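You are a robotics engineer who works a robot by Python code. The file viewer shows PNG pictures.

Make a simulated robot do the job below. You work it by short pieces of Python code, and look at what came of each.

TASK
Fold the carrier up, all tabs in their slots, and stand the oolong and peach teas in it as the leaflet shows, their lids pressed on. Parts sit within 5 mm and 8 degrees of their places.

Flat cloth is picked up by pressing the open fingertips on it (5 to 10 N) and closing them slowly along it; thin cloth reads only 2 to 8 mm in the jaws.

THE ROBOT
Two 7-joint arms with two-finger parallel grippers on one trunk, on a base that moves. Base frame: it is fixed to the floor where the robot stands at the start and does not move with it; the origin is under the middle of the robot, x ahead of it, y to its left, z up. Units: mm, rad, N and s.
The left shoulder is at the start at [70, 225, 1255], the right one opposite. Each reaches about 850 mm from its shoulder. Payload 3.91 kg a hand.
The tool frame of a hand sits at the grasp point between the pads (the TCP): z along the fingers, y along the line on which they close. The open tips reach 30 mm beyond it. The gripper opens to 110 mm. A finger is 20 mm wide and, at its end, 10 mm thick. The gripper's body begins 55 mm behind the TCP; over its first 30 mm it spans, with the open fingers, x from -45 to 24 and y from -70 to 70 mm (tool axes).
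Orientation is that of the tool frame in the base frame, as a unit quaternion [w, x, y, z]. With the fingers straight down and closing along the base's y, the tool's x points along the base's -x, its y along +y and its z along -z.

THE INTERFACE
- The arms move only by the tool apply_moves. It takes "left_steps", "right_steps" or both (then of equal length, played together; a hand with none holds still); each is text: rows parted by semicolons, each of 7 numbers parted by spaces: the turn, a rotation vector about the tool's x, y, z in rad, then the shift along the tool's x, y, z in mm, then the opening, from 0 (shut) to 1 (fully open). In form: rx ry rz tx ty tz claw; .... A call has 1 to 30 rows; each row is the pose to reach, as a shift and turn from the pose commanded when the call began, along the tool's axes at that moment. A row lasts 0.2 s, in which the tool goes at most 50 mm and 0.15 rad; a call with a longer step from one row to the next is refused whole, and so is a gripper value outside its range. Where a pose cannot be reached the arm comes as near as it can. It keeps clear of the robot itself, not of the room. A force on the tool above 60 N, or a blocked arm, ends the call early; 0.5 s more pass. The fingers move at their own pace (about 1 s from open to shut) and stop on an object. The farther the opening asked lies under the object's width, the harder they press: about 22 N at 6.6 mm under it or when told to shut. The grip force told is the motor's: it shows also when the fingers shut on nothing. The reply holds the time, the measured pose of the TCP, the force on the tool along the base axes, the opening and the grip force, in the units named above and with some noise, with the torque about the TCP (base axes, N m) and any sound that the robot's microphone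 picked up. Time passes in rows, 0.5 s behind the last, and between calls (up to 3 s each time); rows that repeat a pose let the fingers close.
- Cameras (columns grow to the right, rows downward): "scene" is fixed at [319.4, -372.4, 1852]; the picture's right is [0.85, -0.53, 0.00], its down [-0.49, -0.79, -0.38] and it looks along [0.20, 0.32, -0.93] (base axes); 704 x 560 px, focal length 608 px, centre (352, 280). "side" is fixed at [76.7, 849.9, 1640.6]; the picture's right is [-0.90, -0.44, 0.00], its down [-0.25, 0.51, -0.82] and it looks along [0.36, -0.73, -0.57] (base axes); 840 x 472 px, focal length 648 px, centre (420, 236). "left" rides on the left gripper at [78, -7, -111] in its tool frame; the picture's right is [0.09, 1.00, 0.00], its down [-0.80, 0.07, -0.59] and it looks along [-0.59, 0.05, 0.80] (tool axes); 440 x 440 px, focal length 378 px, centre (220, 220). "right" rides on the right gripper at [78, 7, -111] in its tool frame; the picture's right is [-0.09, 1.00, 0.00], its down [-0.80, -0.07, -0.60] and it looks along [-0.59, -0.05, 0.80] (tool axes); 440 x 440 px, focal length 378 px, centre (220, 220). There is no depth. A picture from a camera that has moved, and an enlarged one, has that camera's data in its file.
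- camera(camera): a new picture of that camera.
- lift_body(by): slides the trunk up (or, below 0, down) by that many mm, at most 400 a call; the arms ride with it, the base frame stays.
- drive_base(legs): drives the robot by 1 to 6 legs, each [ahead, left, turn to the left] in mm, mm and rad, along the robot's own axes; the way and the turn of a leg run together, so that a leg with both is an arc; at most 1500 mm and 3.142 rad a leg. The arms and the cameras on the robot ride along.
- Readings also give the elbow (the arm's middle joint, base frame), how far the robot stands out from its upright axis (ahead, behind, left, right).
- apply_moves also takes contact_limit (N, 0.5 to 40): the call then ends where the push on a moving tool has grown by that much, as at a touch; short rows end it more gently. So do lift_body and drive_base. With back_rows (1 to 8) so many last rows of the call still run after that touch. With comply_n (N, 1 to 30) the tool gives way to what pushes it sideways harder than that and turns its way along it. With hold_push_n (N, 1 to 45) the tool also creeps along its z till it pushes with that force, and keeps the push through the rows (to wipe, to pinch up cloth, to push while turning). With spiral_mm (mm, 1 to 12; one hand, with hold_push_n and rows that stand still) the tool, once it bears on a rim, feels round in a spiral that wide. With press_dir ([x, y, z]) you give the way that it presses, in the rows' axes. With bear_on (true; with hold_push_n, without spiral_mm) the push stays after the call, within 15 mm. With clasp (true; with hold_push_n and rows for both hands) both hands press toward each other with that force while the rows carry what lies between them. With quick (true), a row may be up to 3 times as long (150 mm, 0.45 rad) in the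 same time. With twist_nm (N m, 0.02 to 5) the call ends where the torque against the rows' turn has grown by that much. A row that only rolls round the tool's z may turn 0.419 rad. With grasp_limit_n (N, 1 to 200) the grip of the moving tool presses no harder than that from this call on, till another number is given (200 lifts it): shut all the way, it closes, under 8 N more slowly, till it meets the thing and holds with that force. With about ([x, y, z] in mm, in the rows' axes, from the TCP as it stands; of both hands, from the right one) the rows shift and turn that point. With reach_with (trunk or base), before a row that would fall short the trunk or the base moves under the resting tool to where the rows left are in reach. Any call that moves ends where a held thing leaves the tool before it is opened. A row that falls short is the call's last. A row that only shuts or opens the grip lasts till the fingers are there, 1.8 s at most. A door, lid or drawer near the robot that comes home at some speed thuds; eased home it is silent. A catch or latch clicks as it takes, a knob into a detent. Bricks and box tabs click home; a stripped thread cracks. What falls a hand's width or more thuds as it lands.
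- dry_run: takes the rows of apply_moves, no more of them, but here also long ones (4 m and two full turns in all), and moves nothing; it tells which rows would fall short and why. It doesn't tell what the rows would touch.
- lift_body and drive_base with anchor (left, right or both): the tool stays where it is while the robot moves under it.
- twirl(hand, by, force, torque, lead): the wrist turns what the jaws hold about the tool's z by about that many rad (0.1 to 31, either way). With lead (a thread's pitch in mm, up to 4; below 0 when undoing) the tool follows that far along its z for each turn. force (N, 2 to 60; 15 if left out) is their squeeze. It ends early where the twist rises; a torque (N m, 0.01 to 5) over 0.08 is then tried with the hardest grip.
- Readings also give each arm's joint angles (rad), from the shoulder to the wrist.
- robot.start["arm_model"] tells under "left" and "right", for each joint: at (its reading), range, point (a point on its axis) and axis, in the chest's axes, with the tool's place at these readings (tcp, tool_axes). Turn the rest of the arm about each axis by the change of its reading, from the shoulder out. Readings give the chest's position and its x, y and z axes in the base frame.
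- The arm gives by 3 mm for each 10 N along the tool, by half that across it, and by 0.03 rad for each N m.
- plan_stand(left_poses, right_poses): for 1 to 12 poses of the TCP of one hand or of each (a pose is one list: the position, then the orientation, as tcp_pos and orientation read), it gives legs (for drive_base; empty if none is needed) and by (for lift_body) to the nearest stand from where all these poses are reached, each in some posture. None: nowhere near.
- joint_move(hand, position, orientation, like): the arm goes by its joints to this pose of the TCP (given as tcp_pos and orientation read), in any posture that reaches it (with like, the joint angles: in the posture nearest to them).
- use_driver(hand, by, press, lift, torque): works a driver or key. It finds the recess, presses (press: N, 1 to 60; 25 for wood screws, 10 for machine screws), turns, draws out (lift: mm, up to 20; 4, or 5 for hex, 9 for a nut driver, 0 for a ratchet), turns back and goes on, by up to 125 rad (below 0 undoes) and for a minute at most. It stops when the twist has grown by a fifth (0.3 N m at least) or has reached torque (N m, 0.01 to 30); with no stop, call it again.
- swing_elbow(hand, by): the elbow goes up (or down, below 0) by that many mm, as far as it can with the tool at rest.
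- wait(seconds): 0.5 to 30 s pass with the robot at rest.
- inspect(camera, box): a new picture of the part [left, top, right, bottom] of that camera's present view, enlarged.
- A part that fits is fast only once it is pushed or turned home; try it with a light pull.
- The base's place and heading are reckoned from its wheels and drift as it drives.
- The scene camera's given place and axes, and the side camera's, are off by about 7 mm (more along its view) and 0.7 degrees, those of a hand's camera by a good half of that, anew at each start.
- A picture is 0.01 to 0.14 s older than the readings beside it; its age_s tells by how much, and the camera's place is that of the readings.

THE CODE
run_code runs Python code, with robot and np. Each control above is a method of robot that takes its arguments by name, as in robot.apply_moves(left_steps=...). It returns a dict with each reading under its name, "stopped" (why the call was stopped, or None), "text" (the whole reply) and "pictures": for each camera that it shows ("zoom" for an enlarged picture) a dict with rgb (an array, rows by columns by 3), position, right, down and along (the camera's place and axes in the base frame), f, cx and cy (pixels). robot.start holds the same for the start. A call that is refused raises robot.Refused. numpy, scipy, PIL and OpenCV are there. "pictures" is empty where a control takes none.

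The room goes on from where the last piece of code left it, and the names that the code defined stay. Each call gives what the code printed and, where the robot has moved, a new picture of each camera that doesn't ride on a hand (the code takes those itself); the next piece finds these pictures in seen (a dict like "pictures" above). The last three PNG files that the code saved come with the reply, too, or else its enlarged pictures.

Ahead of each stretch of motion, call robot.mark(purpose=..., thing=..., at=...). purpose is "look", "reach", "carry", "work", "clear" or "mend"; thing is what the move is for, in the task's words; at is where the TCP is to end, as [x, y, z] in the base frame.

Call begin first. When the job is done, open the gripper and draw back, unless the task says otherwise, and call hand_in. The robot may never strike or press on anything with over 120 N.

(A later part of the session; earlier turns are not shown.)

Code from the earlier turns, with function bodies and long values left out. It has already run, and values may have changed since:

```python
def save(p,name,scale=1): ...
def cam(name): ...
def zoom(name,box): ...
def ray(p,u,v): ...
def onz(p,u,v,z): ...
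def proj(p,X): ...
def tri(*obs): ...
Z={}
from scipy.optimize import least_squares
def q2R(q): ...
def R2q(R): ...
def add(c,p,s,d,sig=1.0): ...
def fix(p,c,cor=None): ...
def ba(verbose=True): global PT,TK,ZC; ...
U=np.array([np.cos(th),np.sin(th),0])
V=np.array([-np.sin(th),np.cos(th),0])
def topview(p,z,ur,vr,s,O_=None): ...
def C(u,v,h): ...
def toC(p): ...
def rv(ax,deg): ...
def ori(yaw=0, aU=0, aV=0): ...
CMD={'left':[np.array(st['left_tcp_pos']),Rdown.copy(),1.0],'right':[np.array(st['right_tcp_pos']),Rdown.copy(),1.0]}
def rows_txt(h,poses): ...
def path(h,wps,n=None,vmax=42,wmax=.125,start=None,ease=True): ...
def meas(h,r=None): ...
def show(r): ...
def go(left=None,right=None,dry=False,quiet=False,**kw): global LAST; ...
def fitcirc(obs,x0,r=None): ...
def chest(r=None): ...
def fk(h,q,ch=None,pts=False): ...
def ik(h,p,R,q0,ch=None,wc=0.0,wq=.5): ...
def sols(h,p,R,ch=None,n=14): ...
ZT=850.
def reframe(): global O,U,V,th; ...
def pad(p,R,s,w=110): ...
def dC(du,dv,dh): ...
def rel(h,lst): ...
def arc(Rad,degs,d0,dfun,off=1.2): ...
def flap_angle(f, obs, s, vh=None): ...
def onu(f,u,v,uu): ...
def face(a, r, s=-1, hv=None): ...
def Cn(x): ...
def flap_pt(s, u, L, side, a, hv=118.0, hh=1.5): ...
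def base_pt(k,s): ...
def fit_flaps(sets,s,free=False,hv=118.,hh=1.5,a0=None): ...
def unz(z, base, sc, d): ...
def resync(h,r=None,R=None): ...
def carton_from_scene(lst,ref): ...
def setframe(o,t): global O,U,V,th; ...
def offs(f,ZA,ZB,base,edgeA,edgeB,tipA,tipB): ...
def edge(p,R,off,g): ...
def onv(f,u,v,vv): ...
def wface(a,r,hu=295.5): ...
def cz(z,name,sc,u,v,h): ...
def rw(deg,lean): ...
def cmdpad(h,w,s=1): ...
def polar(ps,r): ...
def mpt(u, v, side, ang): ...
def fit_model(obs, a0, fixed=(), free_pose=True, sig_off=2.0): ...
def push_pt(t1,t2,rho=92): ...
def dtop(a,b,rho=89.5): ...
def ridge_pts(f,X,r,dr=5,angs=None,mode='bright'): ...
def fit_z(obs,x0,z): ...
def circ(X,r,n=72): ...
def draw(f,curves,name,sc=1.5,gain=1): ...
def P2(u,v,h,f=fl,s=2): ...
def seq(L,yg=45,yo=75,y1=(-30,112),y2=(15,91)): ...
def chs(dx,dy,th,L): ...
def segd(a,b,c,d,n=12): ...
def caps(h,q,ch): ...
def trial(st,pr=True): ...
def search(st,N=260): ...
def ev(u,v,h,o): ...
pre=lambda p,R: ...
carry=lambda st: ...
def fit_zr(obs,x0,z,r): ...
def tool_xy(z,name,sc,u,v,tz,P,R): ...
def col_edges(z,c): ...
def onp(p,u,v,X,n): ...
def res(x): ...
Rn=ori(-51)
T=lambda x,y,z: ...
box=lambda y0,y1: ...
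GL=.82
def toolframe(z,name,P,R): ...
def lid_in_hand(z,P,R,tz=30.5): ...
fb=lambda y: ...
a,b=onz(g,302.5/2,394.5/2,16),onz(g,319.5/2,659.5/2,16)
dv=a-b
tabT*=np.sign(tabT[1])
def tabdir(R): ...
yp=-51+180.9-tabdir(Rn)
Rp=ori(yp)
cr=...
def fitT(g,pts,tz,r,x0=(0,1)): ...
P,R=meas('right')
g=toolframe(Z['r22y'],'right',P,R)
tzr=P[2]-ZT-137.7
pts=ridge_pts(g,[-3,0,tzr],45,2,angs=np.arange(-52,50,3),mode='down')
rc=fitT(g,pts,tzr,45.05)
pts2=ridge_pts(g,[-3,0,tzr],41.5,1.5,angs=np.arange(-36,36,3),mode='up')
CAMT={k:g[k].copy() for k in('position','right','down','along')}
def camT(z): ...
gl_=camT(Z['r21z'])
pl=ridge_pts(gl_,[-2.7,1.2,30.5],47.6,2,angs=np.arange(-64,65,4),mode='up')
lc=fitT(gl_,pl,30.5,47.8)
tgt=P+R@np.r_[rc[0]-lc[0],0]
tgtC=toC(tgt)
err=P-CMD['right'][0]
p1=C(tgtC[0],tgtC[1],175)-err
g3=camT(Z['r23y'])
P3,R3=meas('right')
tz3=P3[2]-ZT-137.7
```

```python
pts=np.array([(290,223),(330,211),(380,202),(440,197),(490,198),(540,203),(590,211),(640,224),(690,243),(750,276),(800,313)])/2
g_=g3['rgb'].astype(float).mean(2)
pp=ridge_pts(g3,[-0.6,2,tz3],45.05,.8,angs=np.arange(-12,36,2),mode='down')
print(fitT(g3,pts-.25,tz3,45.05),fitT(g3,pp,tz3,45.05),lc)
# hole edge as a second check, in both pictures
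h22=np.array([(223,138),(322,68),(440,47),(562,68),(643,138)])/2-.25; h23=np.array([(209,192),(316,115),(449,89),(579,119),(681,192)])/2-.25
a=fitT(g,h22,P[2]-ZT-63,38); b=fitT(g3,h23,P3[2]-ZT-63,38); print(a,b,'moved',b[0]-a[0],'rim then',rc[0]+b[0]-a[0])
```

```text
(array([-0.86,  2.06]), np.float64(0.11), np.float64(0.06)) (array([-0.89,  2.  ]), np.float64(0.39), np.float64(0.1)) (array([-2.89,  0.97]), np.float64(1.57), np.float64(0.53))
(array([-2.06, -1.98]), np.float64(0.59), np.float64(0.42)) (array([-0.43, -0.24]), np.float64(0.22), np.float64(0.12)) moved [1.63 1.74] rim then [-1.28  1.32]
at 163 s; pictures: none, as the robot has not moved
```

```python
p=CMD['right'][0]+Rp@np.array([1.9,0.8,0])
rows=[(p+[0,0,-z],Rp,GL) for z in (1.5,3.5,5.5,7.5,9.5,11)]
robot.mark(purpose='carry',thing='lid',at=rows[-1][0].round(1).tolist())
r=go(right=rows)
Z['r24y']=zoom('right',[125,20,305,200]); g4=camT(Z['r24y'])
draw(g4,[circ([*lc[0],30.5],47.8)],'a.png',2)
Z['r24']=cam('right'); save(Z['r24'],'b.png',2)
print(r['text'])
```

```text
t 164.5 stopped: None
  left tcpC [ 33.2 250.2 149.7] err [0.4 0.6 1.4] rot [-0.12  0.09  0.13] F [ 0.1 -0.   0.5] w 78.3 gf 0.0
  right tcpC [ 64.8  50.9 164.3] err [-0.6 -0.9 -0.1] rot [-0.15  0.17 -0.03] F [-0.7 -0.5  2. ] w 96.3 gf 3.5
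  | right joints allow a turn about the tool's z of: [1.571, -3.142]
t: 164.5
left_tcp_pos: [347.7, 300.0, 999.7]
left_orientation: [0.126, 0.482, 0.848, -0.179]
left_wrist_force: [0.1, 0.0, 0.5]
left_ft_torque: [-0.03, 0.0, -0.03]
left_gripper_width: 78.3
left_grasp_force: 0.0
left_joint angles: [1.998, 1.433, -2.082, 2.201, -1.173, 0.326, 1.183]
left_elbow: [73.2, 535.9, 1276.1]
right_tcp_pos: [421.2, 112.1, 1014.3]
right_orientation: [0.002, 0.813, -0.582, 0.0]
right_wrist_force: [-0.6, -0.6, 2.0]
right_ft_torque: [0.0, -0.03, 0.03]
right_gripper_width: 96.3
right_grasp_force: 3.5
right_joint angles: [2.042, 0.031, -1.99, 1.744, -1.098, 0.394, 1.532]
right_elbow: [393.2, -161.6, 1389.2]
right joints allow a turn about the tool's z of: [1.571, -3.142]
trunk travel left (down, up): [-756.0, 184.0]
robot x, y, heading: [26.3, 2.2, 0.152]
stands out: [472.0, 265.0, 593.0, 287.0]
chest position: [29.6, 3.5, 1259.2]
chest axes: [[0.9883, 0.1523, -0.0033], [-0.1523, 0.9883, -0.0018], [0.003, 0.0023, 1.0]]
at 164 s; pictures: scene, side, a.png, b.png
```

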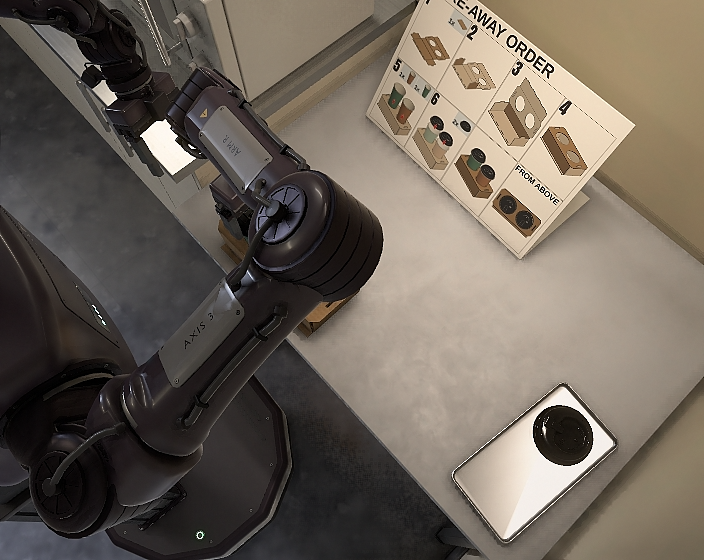

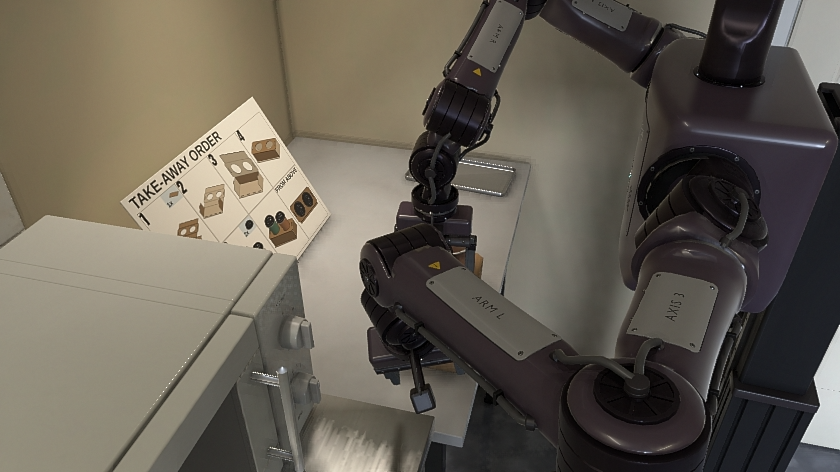

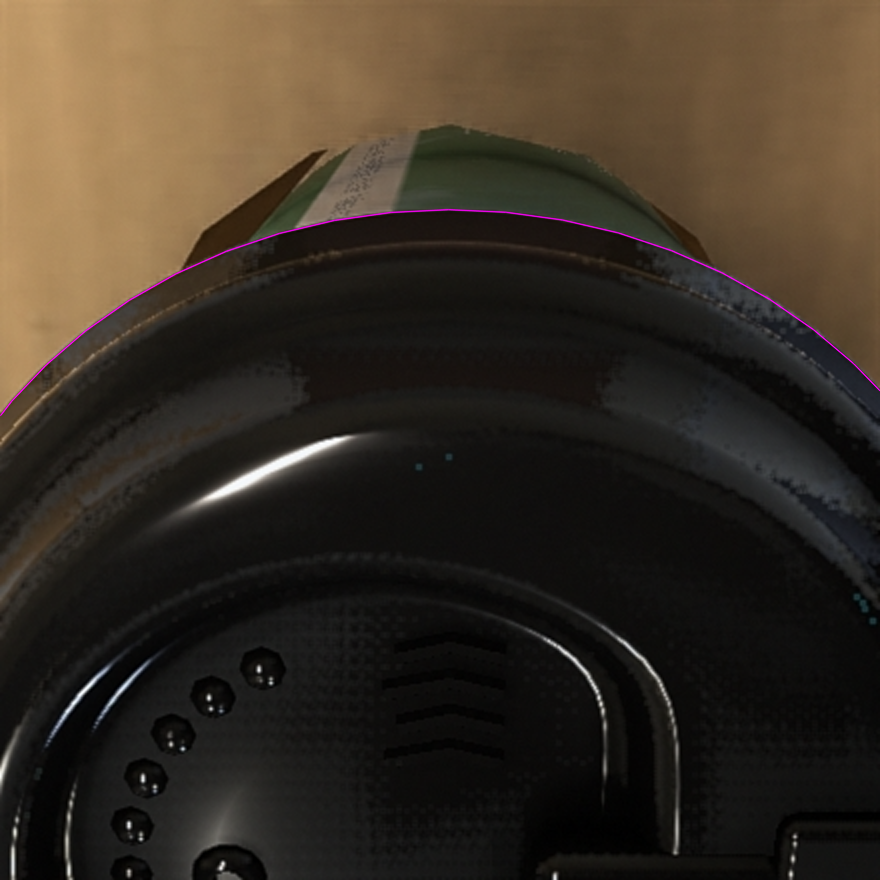

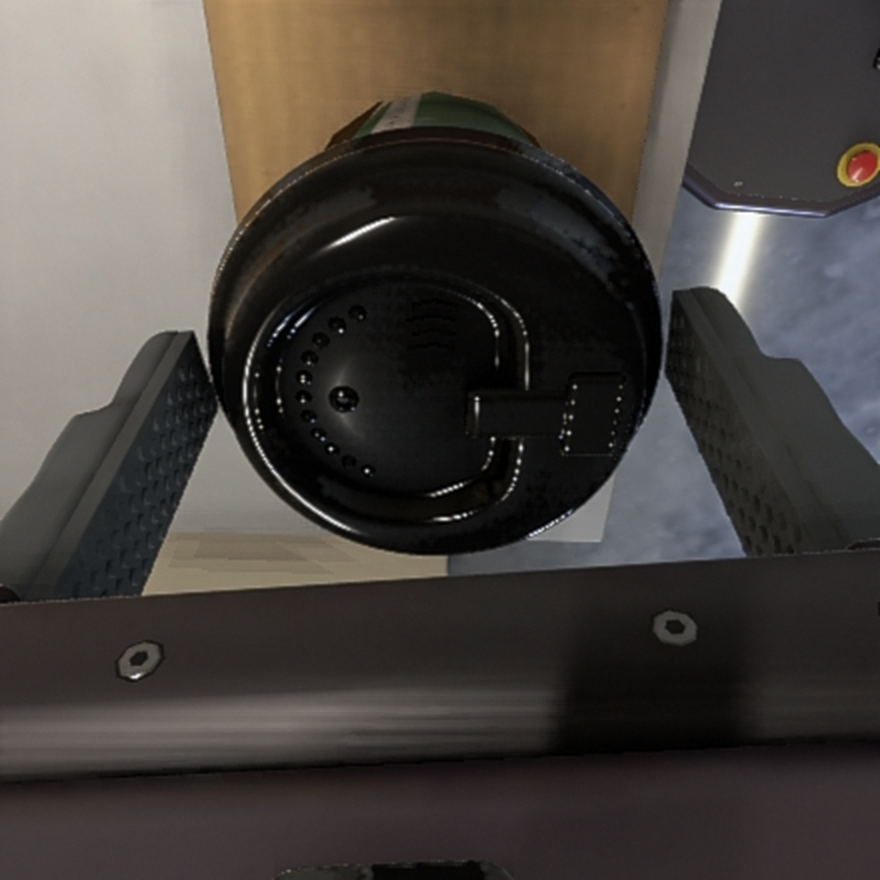

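```python
p0=CMD['right'][0].copy(); err=meas('right')[0]-p0
robot.mark(purpose='work',thing='lid',at=C(64.6,53,184).round(1).tolist())
r=go(right=[(p0,Rp,.96)])
Rq=ori(57); GQ=.545
pq=C(64.6,53,194)-err
rows=path('right',[(p0+[0,0,18],ori(82),.96),(pq,Rq,.96)],wmax=.135)
rows+=[(pq,Rq,GQ),(pq+[0,0,-5],Rq,GQ)]
print(len(rows)); r=go(right=rows,grasp_limit_n=200)
Z['r25']=cam('right'); save(Z['r25'],'b.png',2)
Z['r25z']=zoom('right',[90,20,350,280]); g=camT(Z['r25z']); g['rgb']=(np.clip(g['rgb']/255*1.5,0,1)**0.7*255).astype(np.uint8)
P,R=meas('right'); tzl=P[2]-ZT-133.8
draw(g,[circ([-1.1,1.2,tzl],47.8),circ([-1.1,1.2,tzl-20.5],36)],'a.png',2)
```

```text
t 165.2 stopped: None
  left tcpC [ 33.6 250.2 149.5] err [0.9 0.6 1.2] rot [-0.12  0.09  0.13] F [ 0.  -1.2 -0.8] w 78.3 gf 0.0
  right tcpC [ 64.9  50.6 163.3] err [-0.5 -1.2 -1.1] rot [-0.15  0.17 -0.03] F [-0.3 -0.1  0.6] w 105.2 gf 0.0
  | right joints allow a turn about the tool's z of: [1.571, -3.142]
9
t 168.7 stopped: None
  left tcpC [ 33.5 250.2 149.6] err [0.8 0.7 1.3] rot [-0.12  0.09  0.13] F [-0.1  0.1  0.4] w 78.3 gf 0.1
  right tcpC [ 65.2  52.7 188.3] err [-0.  -1.2 -0.8] rot [ 0.04 -0.11  0.02] F [0.6 0.7 0.1] w 59.9 gf 0.0
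  | right joints allow a turn about the tool's z of: [0.873, -4.189]
at 169 s; pictures: scene, side, b.png, a.png
```

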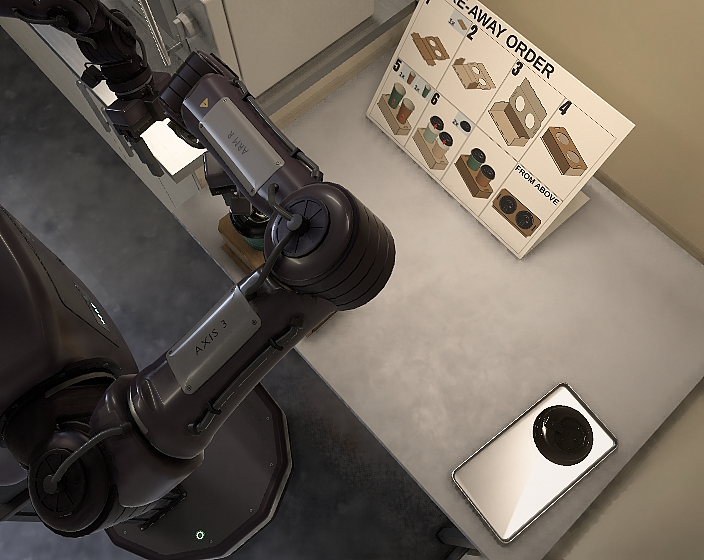

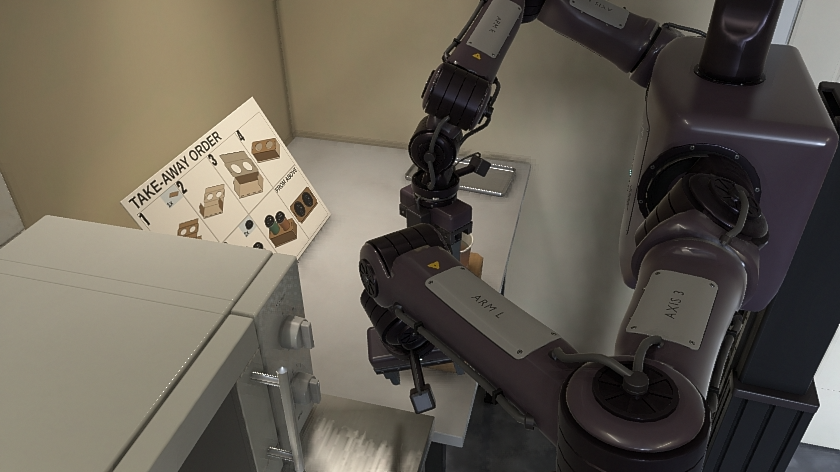

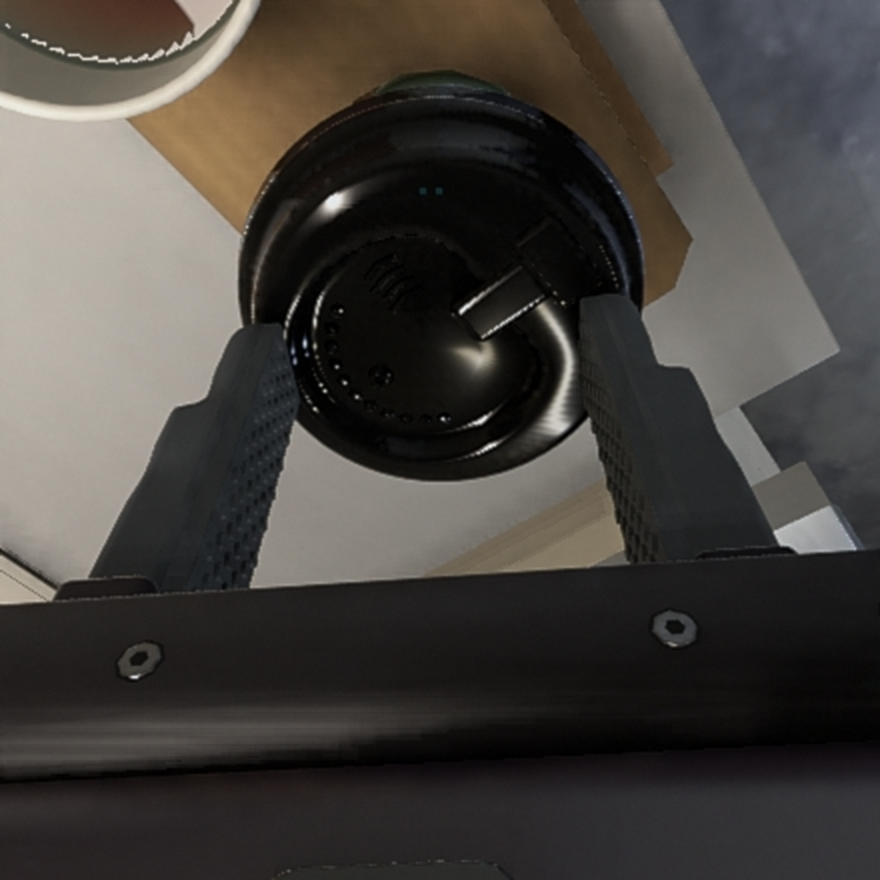

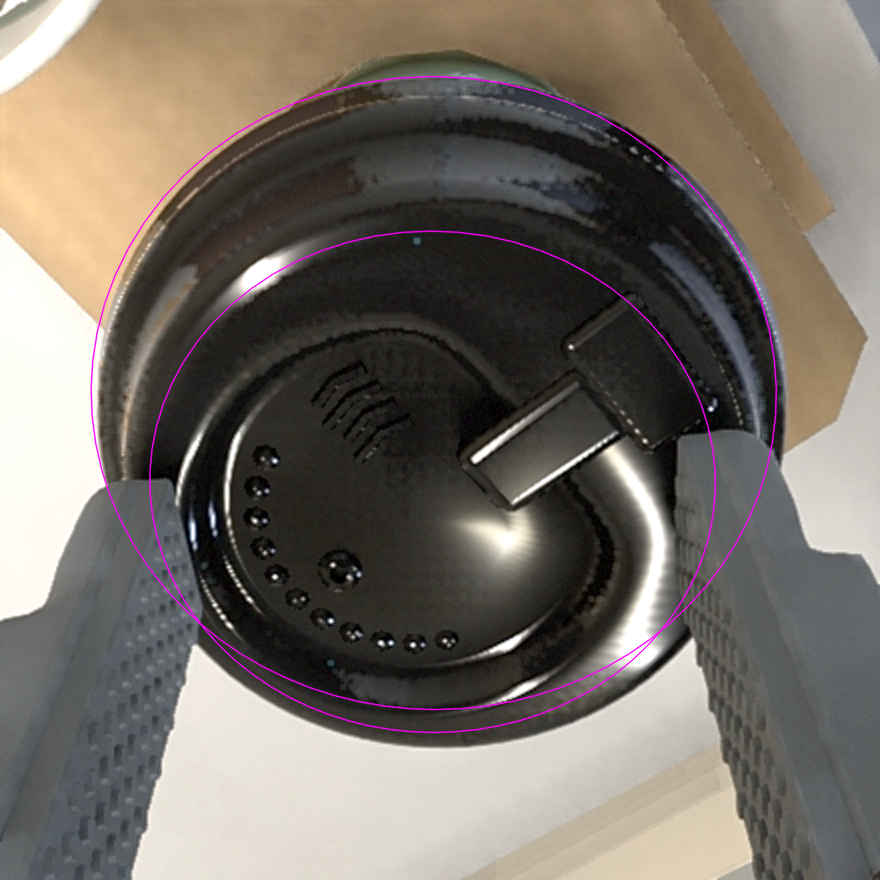

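```python
robot.mark(purpose='work',thing='lid',at=C(64.6,53,182).round(1).tolist())
pc=CMD['right'][0].copy()
r=go(right=[(pc,Rq,GQ)]*5,hold_push_n=25); print(r['text'])
Z['r26z']=zoom('right',[90,20,350,280]); g=camT(Z['r26z']); g['rgb']=(np.clip(g['rgb']/255*1.5,0,1)**0.7*255).astype(np.uint8)
P,R=meas('right'); tzl=P[2]-ZT-133.8
draw(g,[circ([-1.3,2.4,tzl],47.8)],'a.png',2)
```

```text
t 169.8 stopped: None
  left tcpC [ 32.3 250.5 149.9] err [-0.5  0.9  1.6] rot [-0.12  0.09  0.13] F [-0.6 -0.7  0. ] w 78.3 gf 0.0
  right tcpC [ 65.2  51.3 184.3] err [0. 0. 0.] rot [ 0.04 -0.11  0.02] F [-3.3 -4.2 26.5] w 59.9 gf 0.1
  | right joints allow a turn about the tool's z of: [0.873, -4.014]
  | heard: snap
t: 169.8
left_tcp_pos: [346.7, 300.1, 999.9]
left_orientation: [0.126, 0.482, 0.848, -0.179]
left_wrist_force: [-0.4, -0.8, 0.0]
left_mean force: [-0.13, -0.08, 0.0]
left_ft_torque: [-0.01, -0.01, 0.02]
left_gripper_width: 78.3
left_grasp_force: 0.0
left_joint angles: [1.99, 1.428, -2.087, 2.192, -1.162, 0.323, 1.176]
left_elbow: [74.1, 534.6, 1276.1]
right_tcp_pos: [421.5, 112.6, 1034.3]
right_orientation: [0.001, -0.569, 0.822, 0.0]
right_wrist_force: [-2.3, -4.8, 26.5]
right_mean force: [-0.44, -2.06, 15.94]
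right_ft_torque: [-0.14, 0.1, 0.02]
right_gripper_width: 59.9
right_grasp_force: 0.1
right_joint angles: [1.977, 0.066, -1.874, 1.719, -1.236, 0.358, 2.164]
right_elbow: [406.1, -169.2, 1377.8]
right joints allow a turn about the tool's z of: [0.873, -4.014]
trunk travel left (down, up): [-756.0, 184.0]
robot x, y, heading: [26.3, 2.2, 0.152]
stands out: [467.0, 265.0, 591.0, 287.0]
chest position: [28.1, 3.0, 1260.9]
chest axes: [[0.9884, 0.1522, -0.0009], [-0.1522, 0.9884, -0.0009], [0.0008, 0.001, 1.0]]
heard: snap
at 170 s; pictures: scene, side, a.png
```

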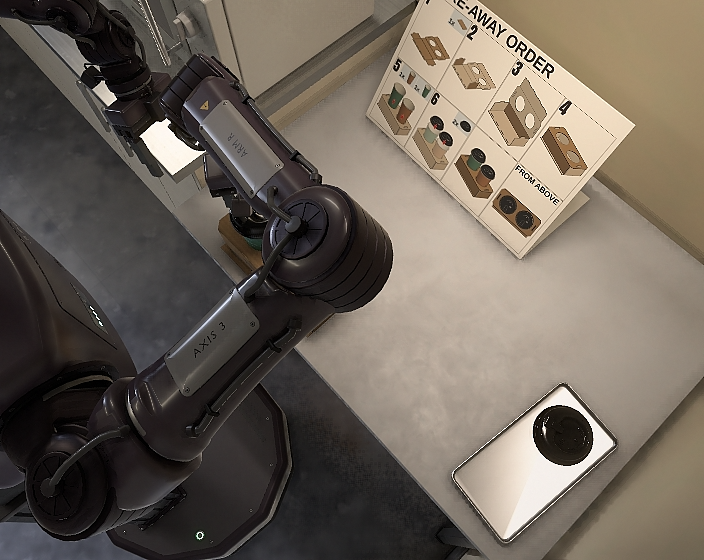

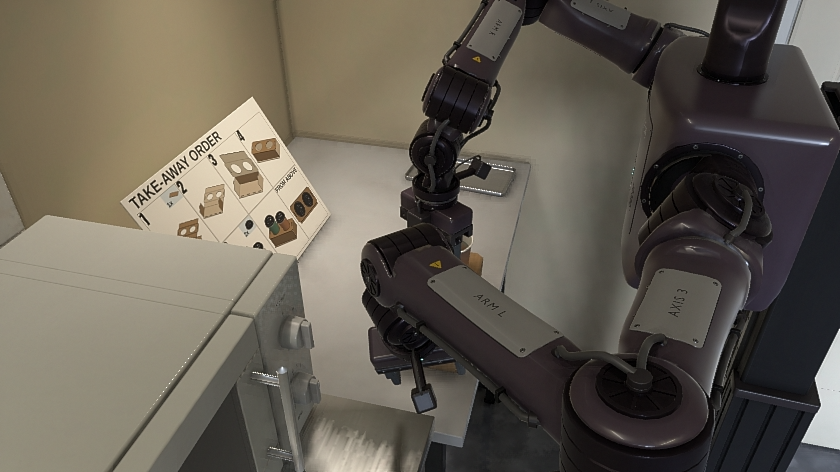

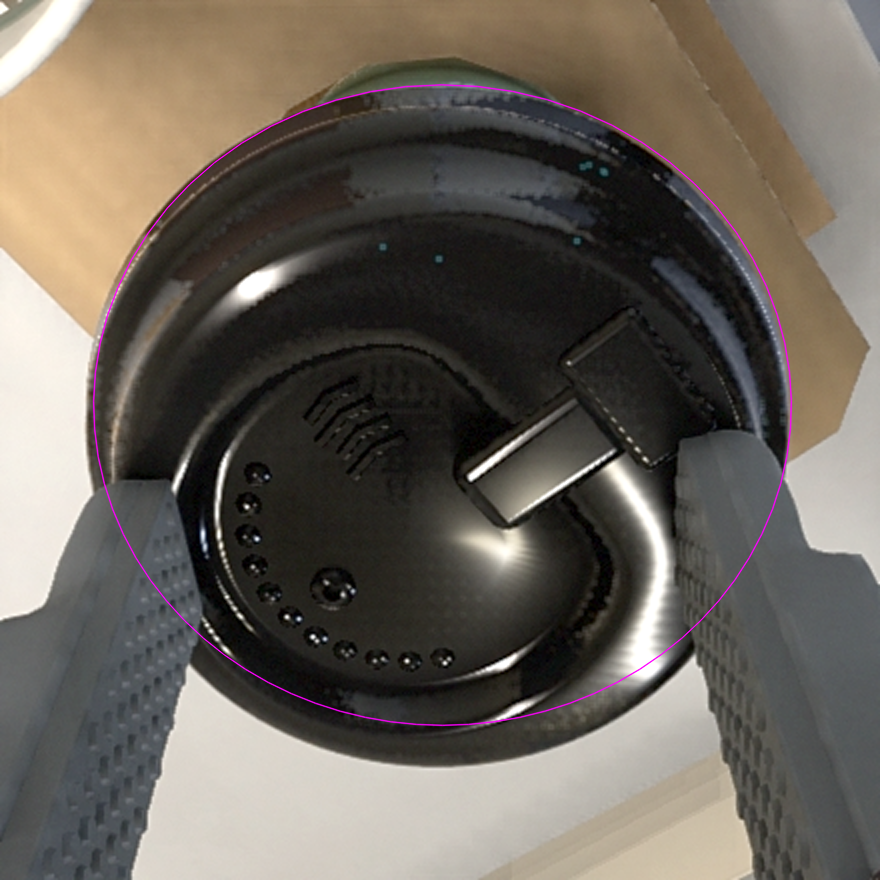

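```python
resync('right',R=Rq); print(toC(CMD['right'][0]))
c=toC(CMD['right'][0]); LF2=np.array([190.6,-523.5]); Rf=ori(40)
rows=path('right',[(C(c[0],c[1],200),Rq,GQ),(C(80,-20,212),ori(55),.65),(C(165,-400,160),ori(43),.955),(C(*LF2,85),Rf,.955)])
print(len(rows)); d=go(right=rows+[(C(*LF2,34),Rf,.955)],dry=True)
if 'every row' in d['text']:
    robot.mark(purpose='reach',thing='lid',at=C(*LF2,35).round(1).tolist())
    r=go(right=rows)
    Z['r27']=cam('right'); save(Z['r27'],'c.png',2)
    Z['r27z']=zoom('right',[100,10,320,230]); g=fix(Z['r27z'],'right'); g['rgb']=(np.clip(g['rgb']/255*2,0,1)**0.7*255).astype(np.uint8); draw(g,[circ(C(*LF2,4.5),47.8)],'a.png',2)
    Z['s27']=zoom('scene',[205,150,385,340]); g=dict(Z['s27']); g['rgb']=(np.clip(g['rgb']/255*1.5,0,1)**0.7*255).astype(np.uint8); save(g,'b.png',1.5)
```

```text
[ 65.68106598  51.93811255 176.3486286 ]
18
19 rows: every row is in reach
t 175.0 stopped: None
  left tcpC [ 33.4 248.3 149.8] err [ 0.6 -1.3  1.5] rot [-0.12  0.09  0.13] F [-0.1  0.1 -0.7] w 78.3 gf 0.0
  right tcpC [ 189.2 -522.9   82.5] err [-1.4  0.6 -2.5] rot [ 0.2   0.17 -0.26] F [ 0.5 -0.5 -0.1] w 104.9 gf 0.1
  | right joints allow a turn about the tool's z of: [2.443, -4.014]
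at 175 s; pictures: scene, side, c.png, a.png, b.png
```

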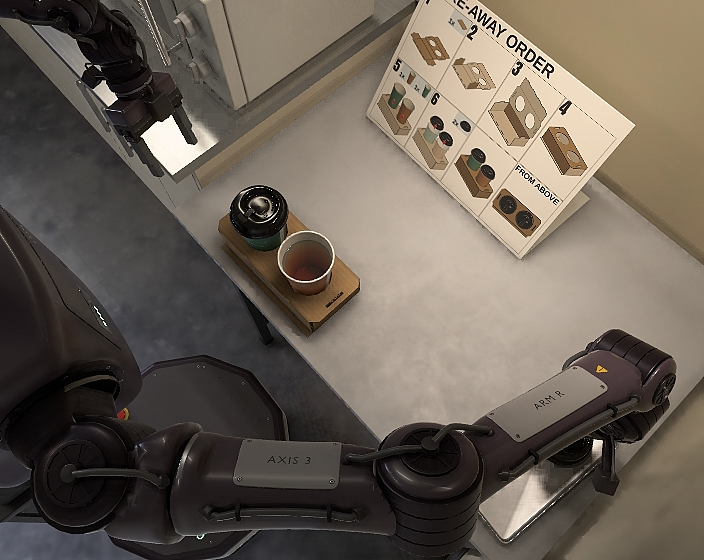

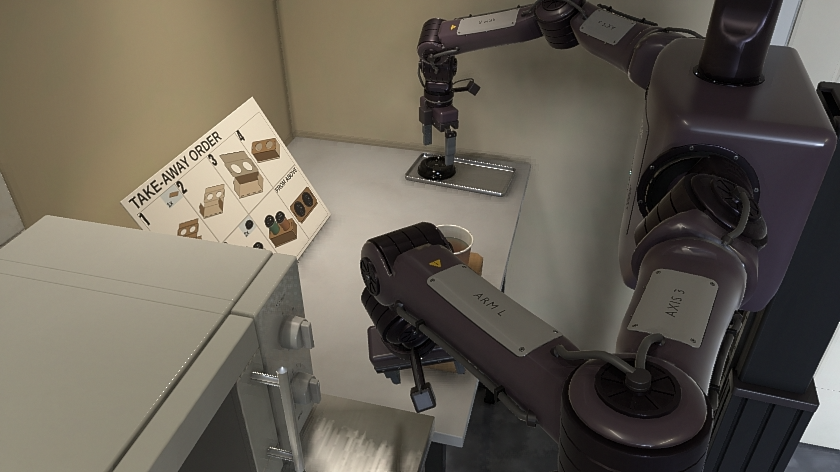

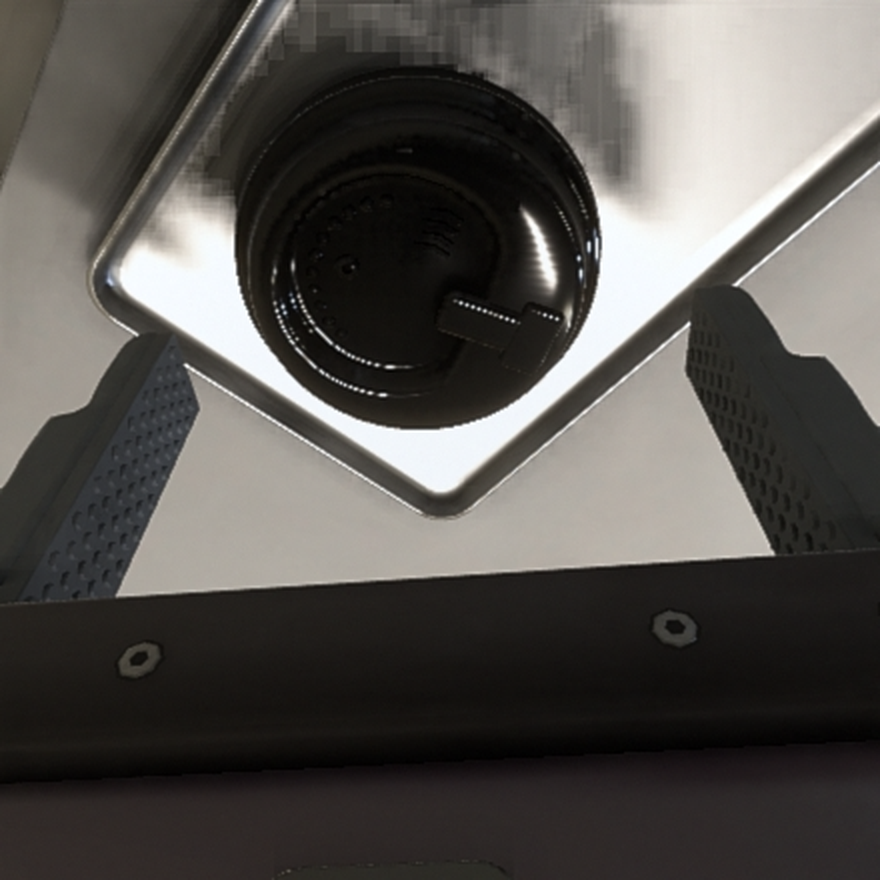

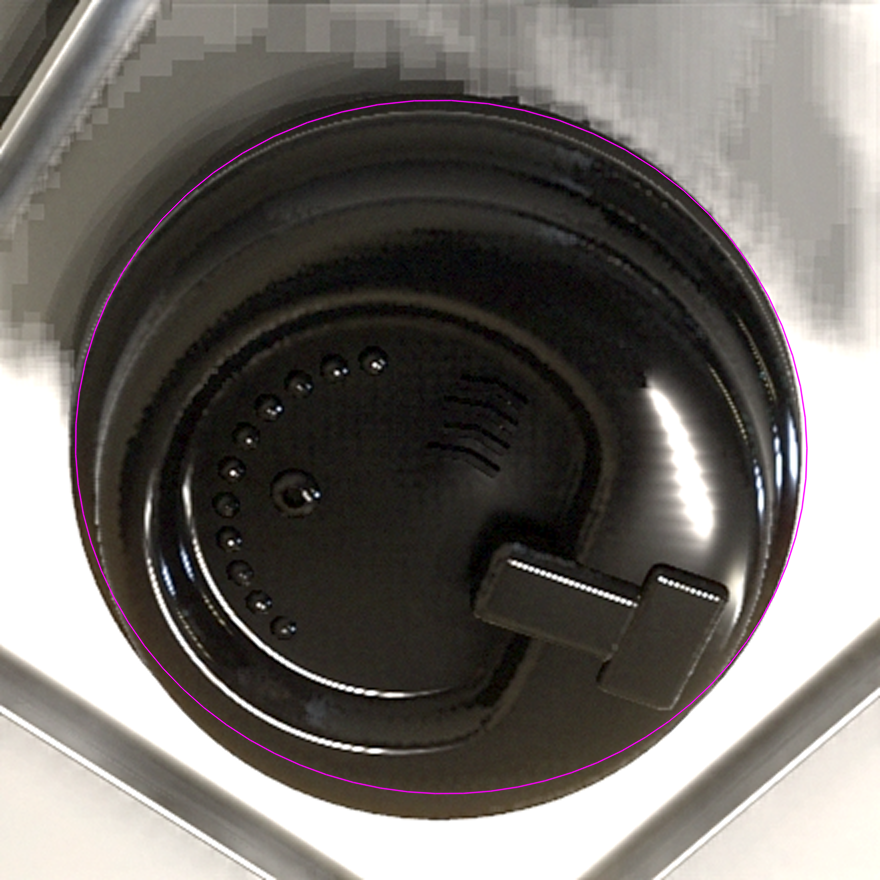

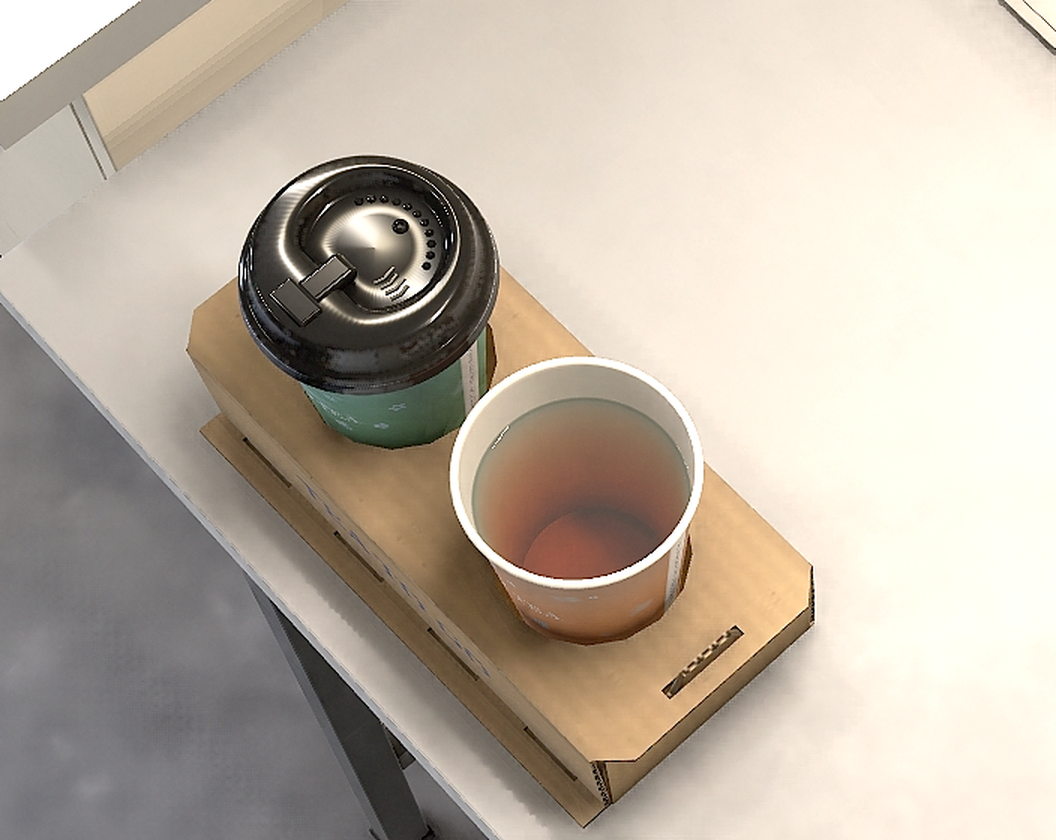

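```python
f=fix(Z['r27z'],'right')
edge_=[(70,440),(84,340),(125,255),(200,175),(300,118),(440,94),(560,113),(670,177),(755,275),(795,380),(802,450)]
c_,e=fit_zr([(f,2,edge_)],C(*LF2,0),ZT+4.5,47.8); print(c_,e)
a,b=cz(Z['r27z'],'right',2,374,360,19.5),cz(Z['r27z'],'right',2,283,627,19.5); print(np.linalg.norm(a-b),np.degrees(np.arctan2(*(b-a)[1::-1])), cz(Z['r27z'],'right',2,296,493,20))
P,R=meas('right'); err=P-CMD['right'][0]
tg=C(c_[0],c_[1],35.7)-2.0*Rf[:,1]-0.5*Rf[:,0]; print(toC(tg))
pn=tg-err
robot.mark(purpose='reach',thing='lid',at=tg.round(1).tolist())
r=go(right=path('right',[(pn+[0,0,25],Rf,.955),(pn,Rf,.955)],vmax=17))
m=toC(meas('right')[0])
if 34.0<m[2]<37.5 and r['right_wrist_force'][2]<2.5 and np.linalg.norm(m[:2]-toC(tg)[:2])<3:
    r=go(right=[(pn,Rf,GL)],grasp_limit_n=4)
Z['r28z']=zoom('right',[90,40,350,300]); g=dict(Z['r28z']); g['rgb']=(np.clip(g['rgb']/255*2,0,1)**0.7*255).astype(np.uint8); save(g,'b.png',2)
Z['d28']=zoom('side',[400,140,475,190]); g=dict(Z['d28']); g['rgb']=(np.clip(g['rgb']/255*2,0,1)**0.7*255).astype(np.uint8); save(g,'a.png',1.5)
```

```text
[ 190.42 -524.28    4.5 ] 0.32
36.98675438586089 13.923530604444965 [ 194.47 -541.79   20.  ]
[ 192.08859744 -525.49069508   35.7       ]
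t 176.3 stopped: None
  left tcpC [ 33.6 248.4 149.8] err [ 0.8 -1.1  1.5] rot [-0.12  0.09  0.13] F [-0.1  0.7  0.1] w 78.3 gf 0.0
  right tcpC [ 192.6 -525.6   36.5] err [-0.8  0.6 -1.7] rot [ 0.2   0.17 -0.26] F [-1.  -0.1  0.1] w 104.9 gf 0.1
  | right joints allow a turn about the tool's z of: [2.618, -4.014]
t 178.2 stopped: None
  left tcpC [ 33.5 248.3 149.7] err [ 0.8 -1.2  1.4] rot [-0.12  0.09  0.13] F [ 0.5 -0.5  0.4] w 78.3 gf 0.1
  right tcpC [ 191.6 -526.4   36.2] err [-1.8 -0.2 -2. ] rot [-0.14  0.08 -0.05] F [-0.5  0.6  0.6] w 95.7 gf 3.9
  | right joints allow a turn about the tool's z of: [2.618, -4.014]
at 178 s; pictures: scene, side, b.png, a.png
```

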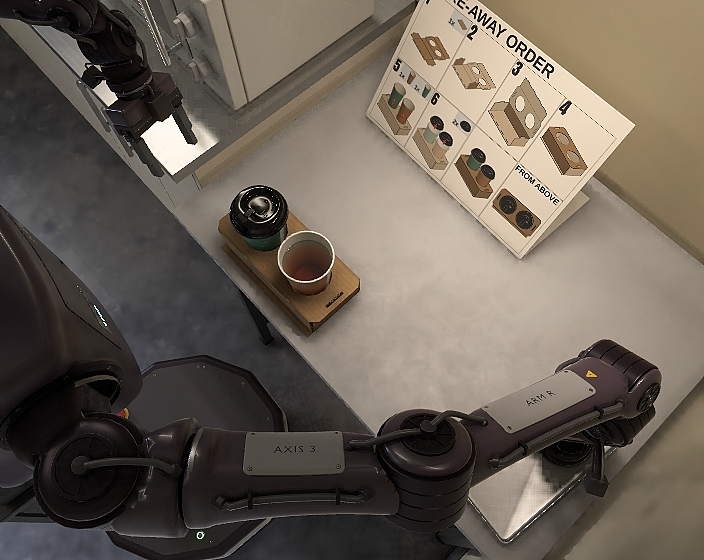

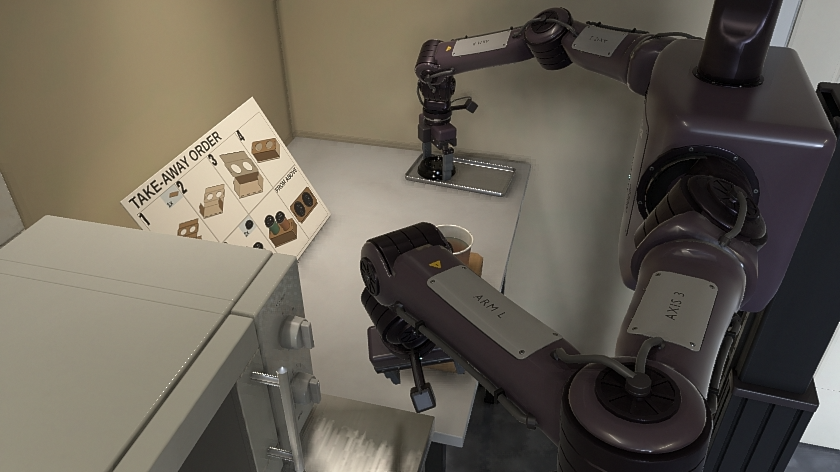

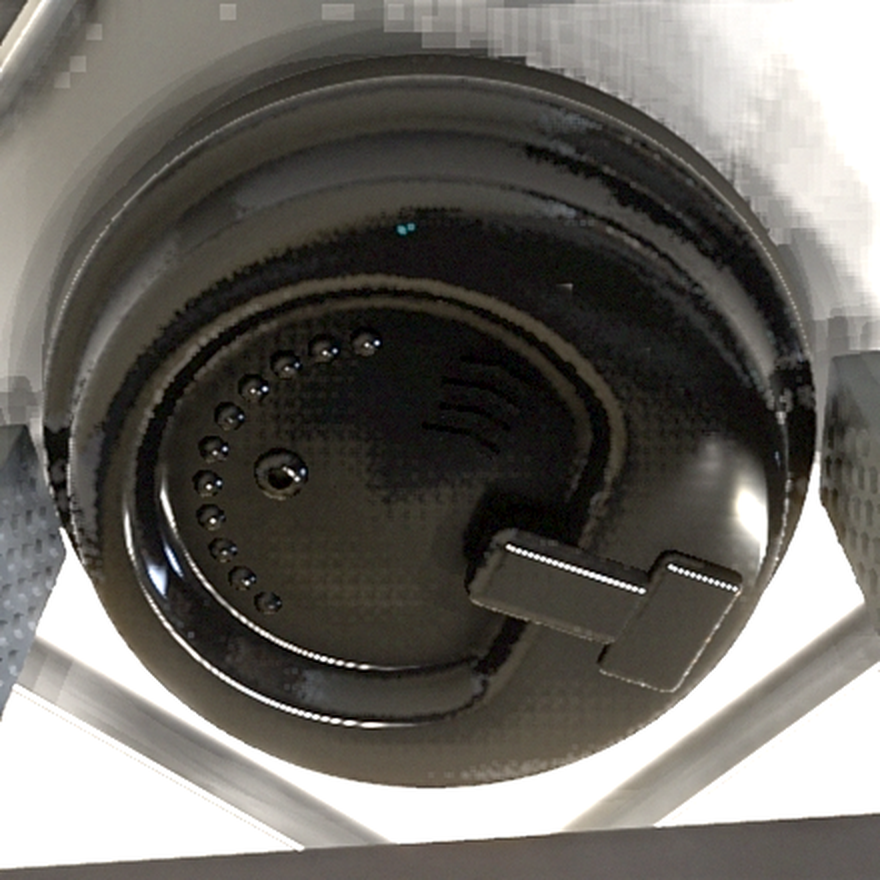

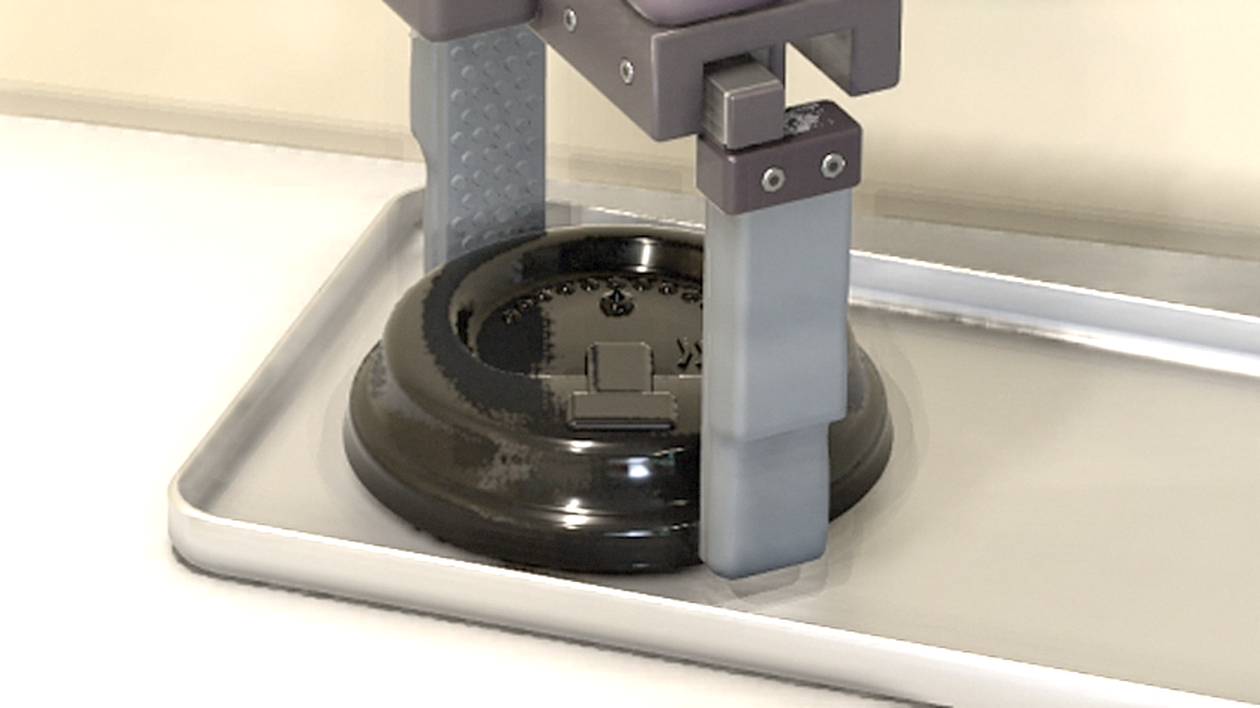

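```python
gl_=camT(Z['r28z'])
for tz in (15.4,16.5,17.5):
    a,b=onz(gl_,366.5/2,343.5/2,tz),onz(gl_,268.5/2,602.5/2,tz); print(tz,np.linalg.norm(a-b).round(2))
a0,b0_=onz(camT(Z['r21z']),302.5/2,394.5/2,16),onz(camT(Z['r21z']),319.5/2,659.5/2,16); print('first lid at 16:',np.linalg.norm(a0-b0_).round(2))
dv=a-b; tabT=np.array([-dv[1],dv[0],0]); tabT*=np.sign(tabT[1])
yp2=40+180.9-tabdir(Rf); Rp2=ori(yp2); print(tabdir(Rf),yp2)
TZL=31.5
e2=np.array([(45,370),(75,270),(130,185),(200,120),(300,74),(430,54),(540,68),(640,110),(730,185),(790,280),(814,370)])/2-.25
lc2=fitT(gl_,e2,TZL,47.8); print(lc2)
tC=np.array([67.9,-58.3])   # peach rim in the arm's frame
pt=C(*tC,212)-Rp2@np.r_[lc2[0]-[-1.1,1.2],0]
err=meas('right')[0]-CMD['right'][0]; c=toC(CMD['right'][0])
cr=path('right',[(C(c[0],c[1]+3,66),ori(40),GL),(C(170,-430,140),ori(51),GL),(C(105,-200,214),ori(92),GL),(pt-[0,0,-1.5],Rp2,GL)],wmax=.135)
print(len(cr)); d=go(right=cr+[(pt-[0,0,48],Rp2,GL)],dry=True)
if 'every row' in d['text']:
    robot.mark(purpose='carry',thing='lid',at=(pt-[0,0,46]).round(1).tolist())
    r=go(right=cr)
    Z['r29']=cam('right'); save(Z['r29'],'b.png',2)
    Z['r29y']=zoom('right',[125,20,305,200]); g=camT(Z['r29y']); P,R=meas('right'); tzr=P[2]-ZT-137.7
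    draw(g,[circ([*lc2[0],tzr],45.05),circ([*lc2[0],TZL],47.8)],'a.png',2)
```

```text
15.4 36.54
16.5 36.86
17.5 37.15
first lid at 16: 37.18
103.80624184504448 117.09375815495552
(array([-0.87,  1.08]), np.float64(0.41), np.float64(0.16))
15
16 rows: every row is in reach
t 182.2 stopped: None
  left tcpC [ 34.  251.2 149.3] err [1.2 1.7 1. ] rot [-0.29  0.18 -0.14] F [-0.4  0.9 -0.3] w 78.3 gf 0.0
  right tcpC [ 67.6 -58.9 211.4] err [-0.1 -0.7 -2.1] rot [-0.18  0.14 -0.13] F [-0.5  0.1  1.2] w 95.8 gf 4.0
  | right joints allow a turn about the tool's z of: [2.094, -4.189]
at 182 s; pictures: scene, side, b.png, a.png
```

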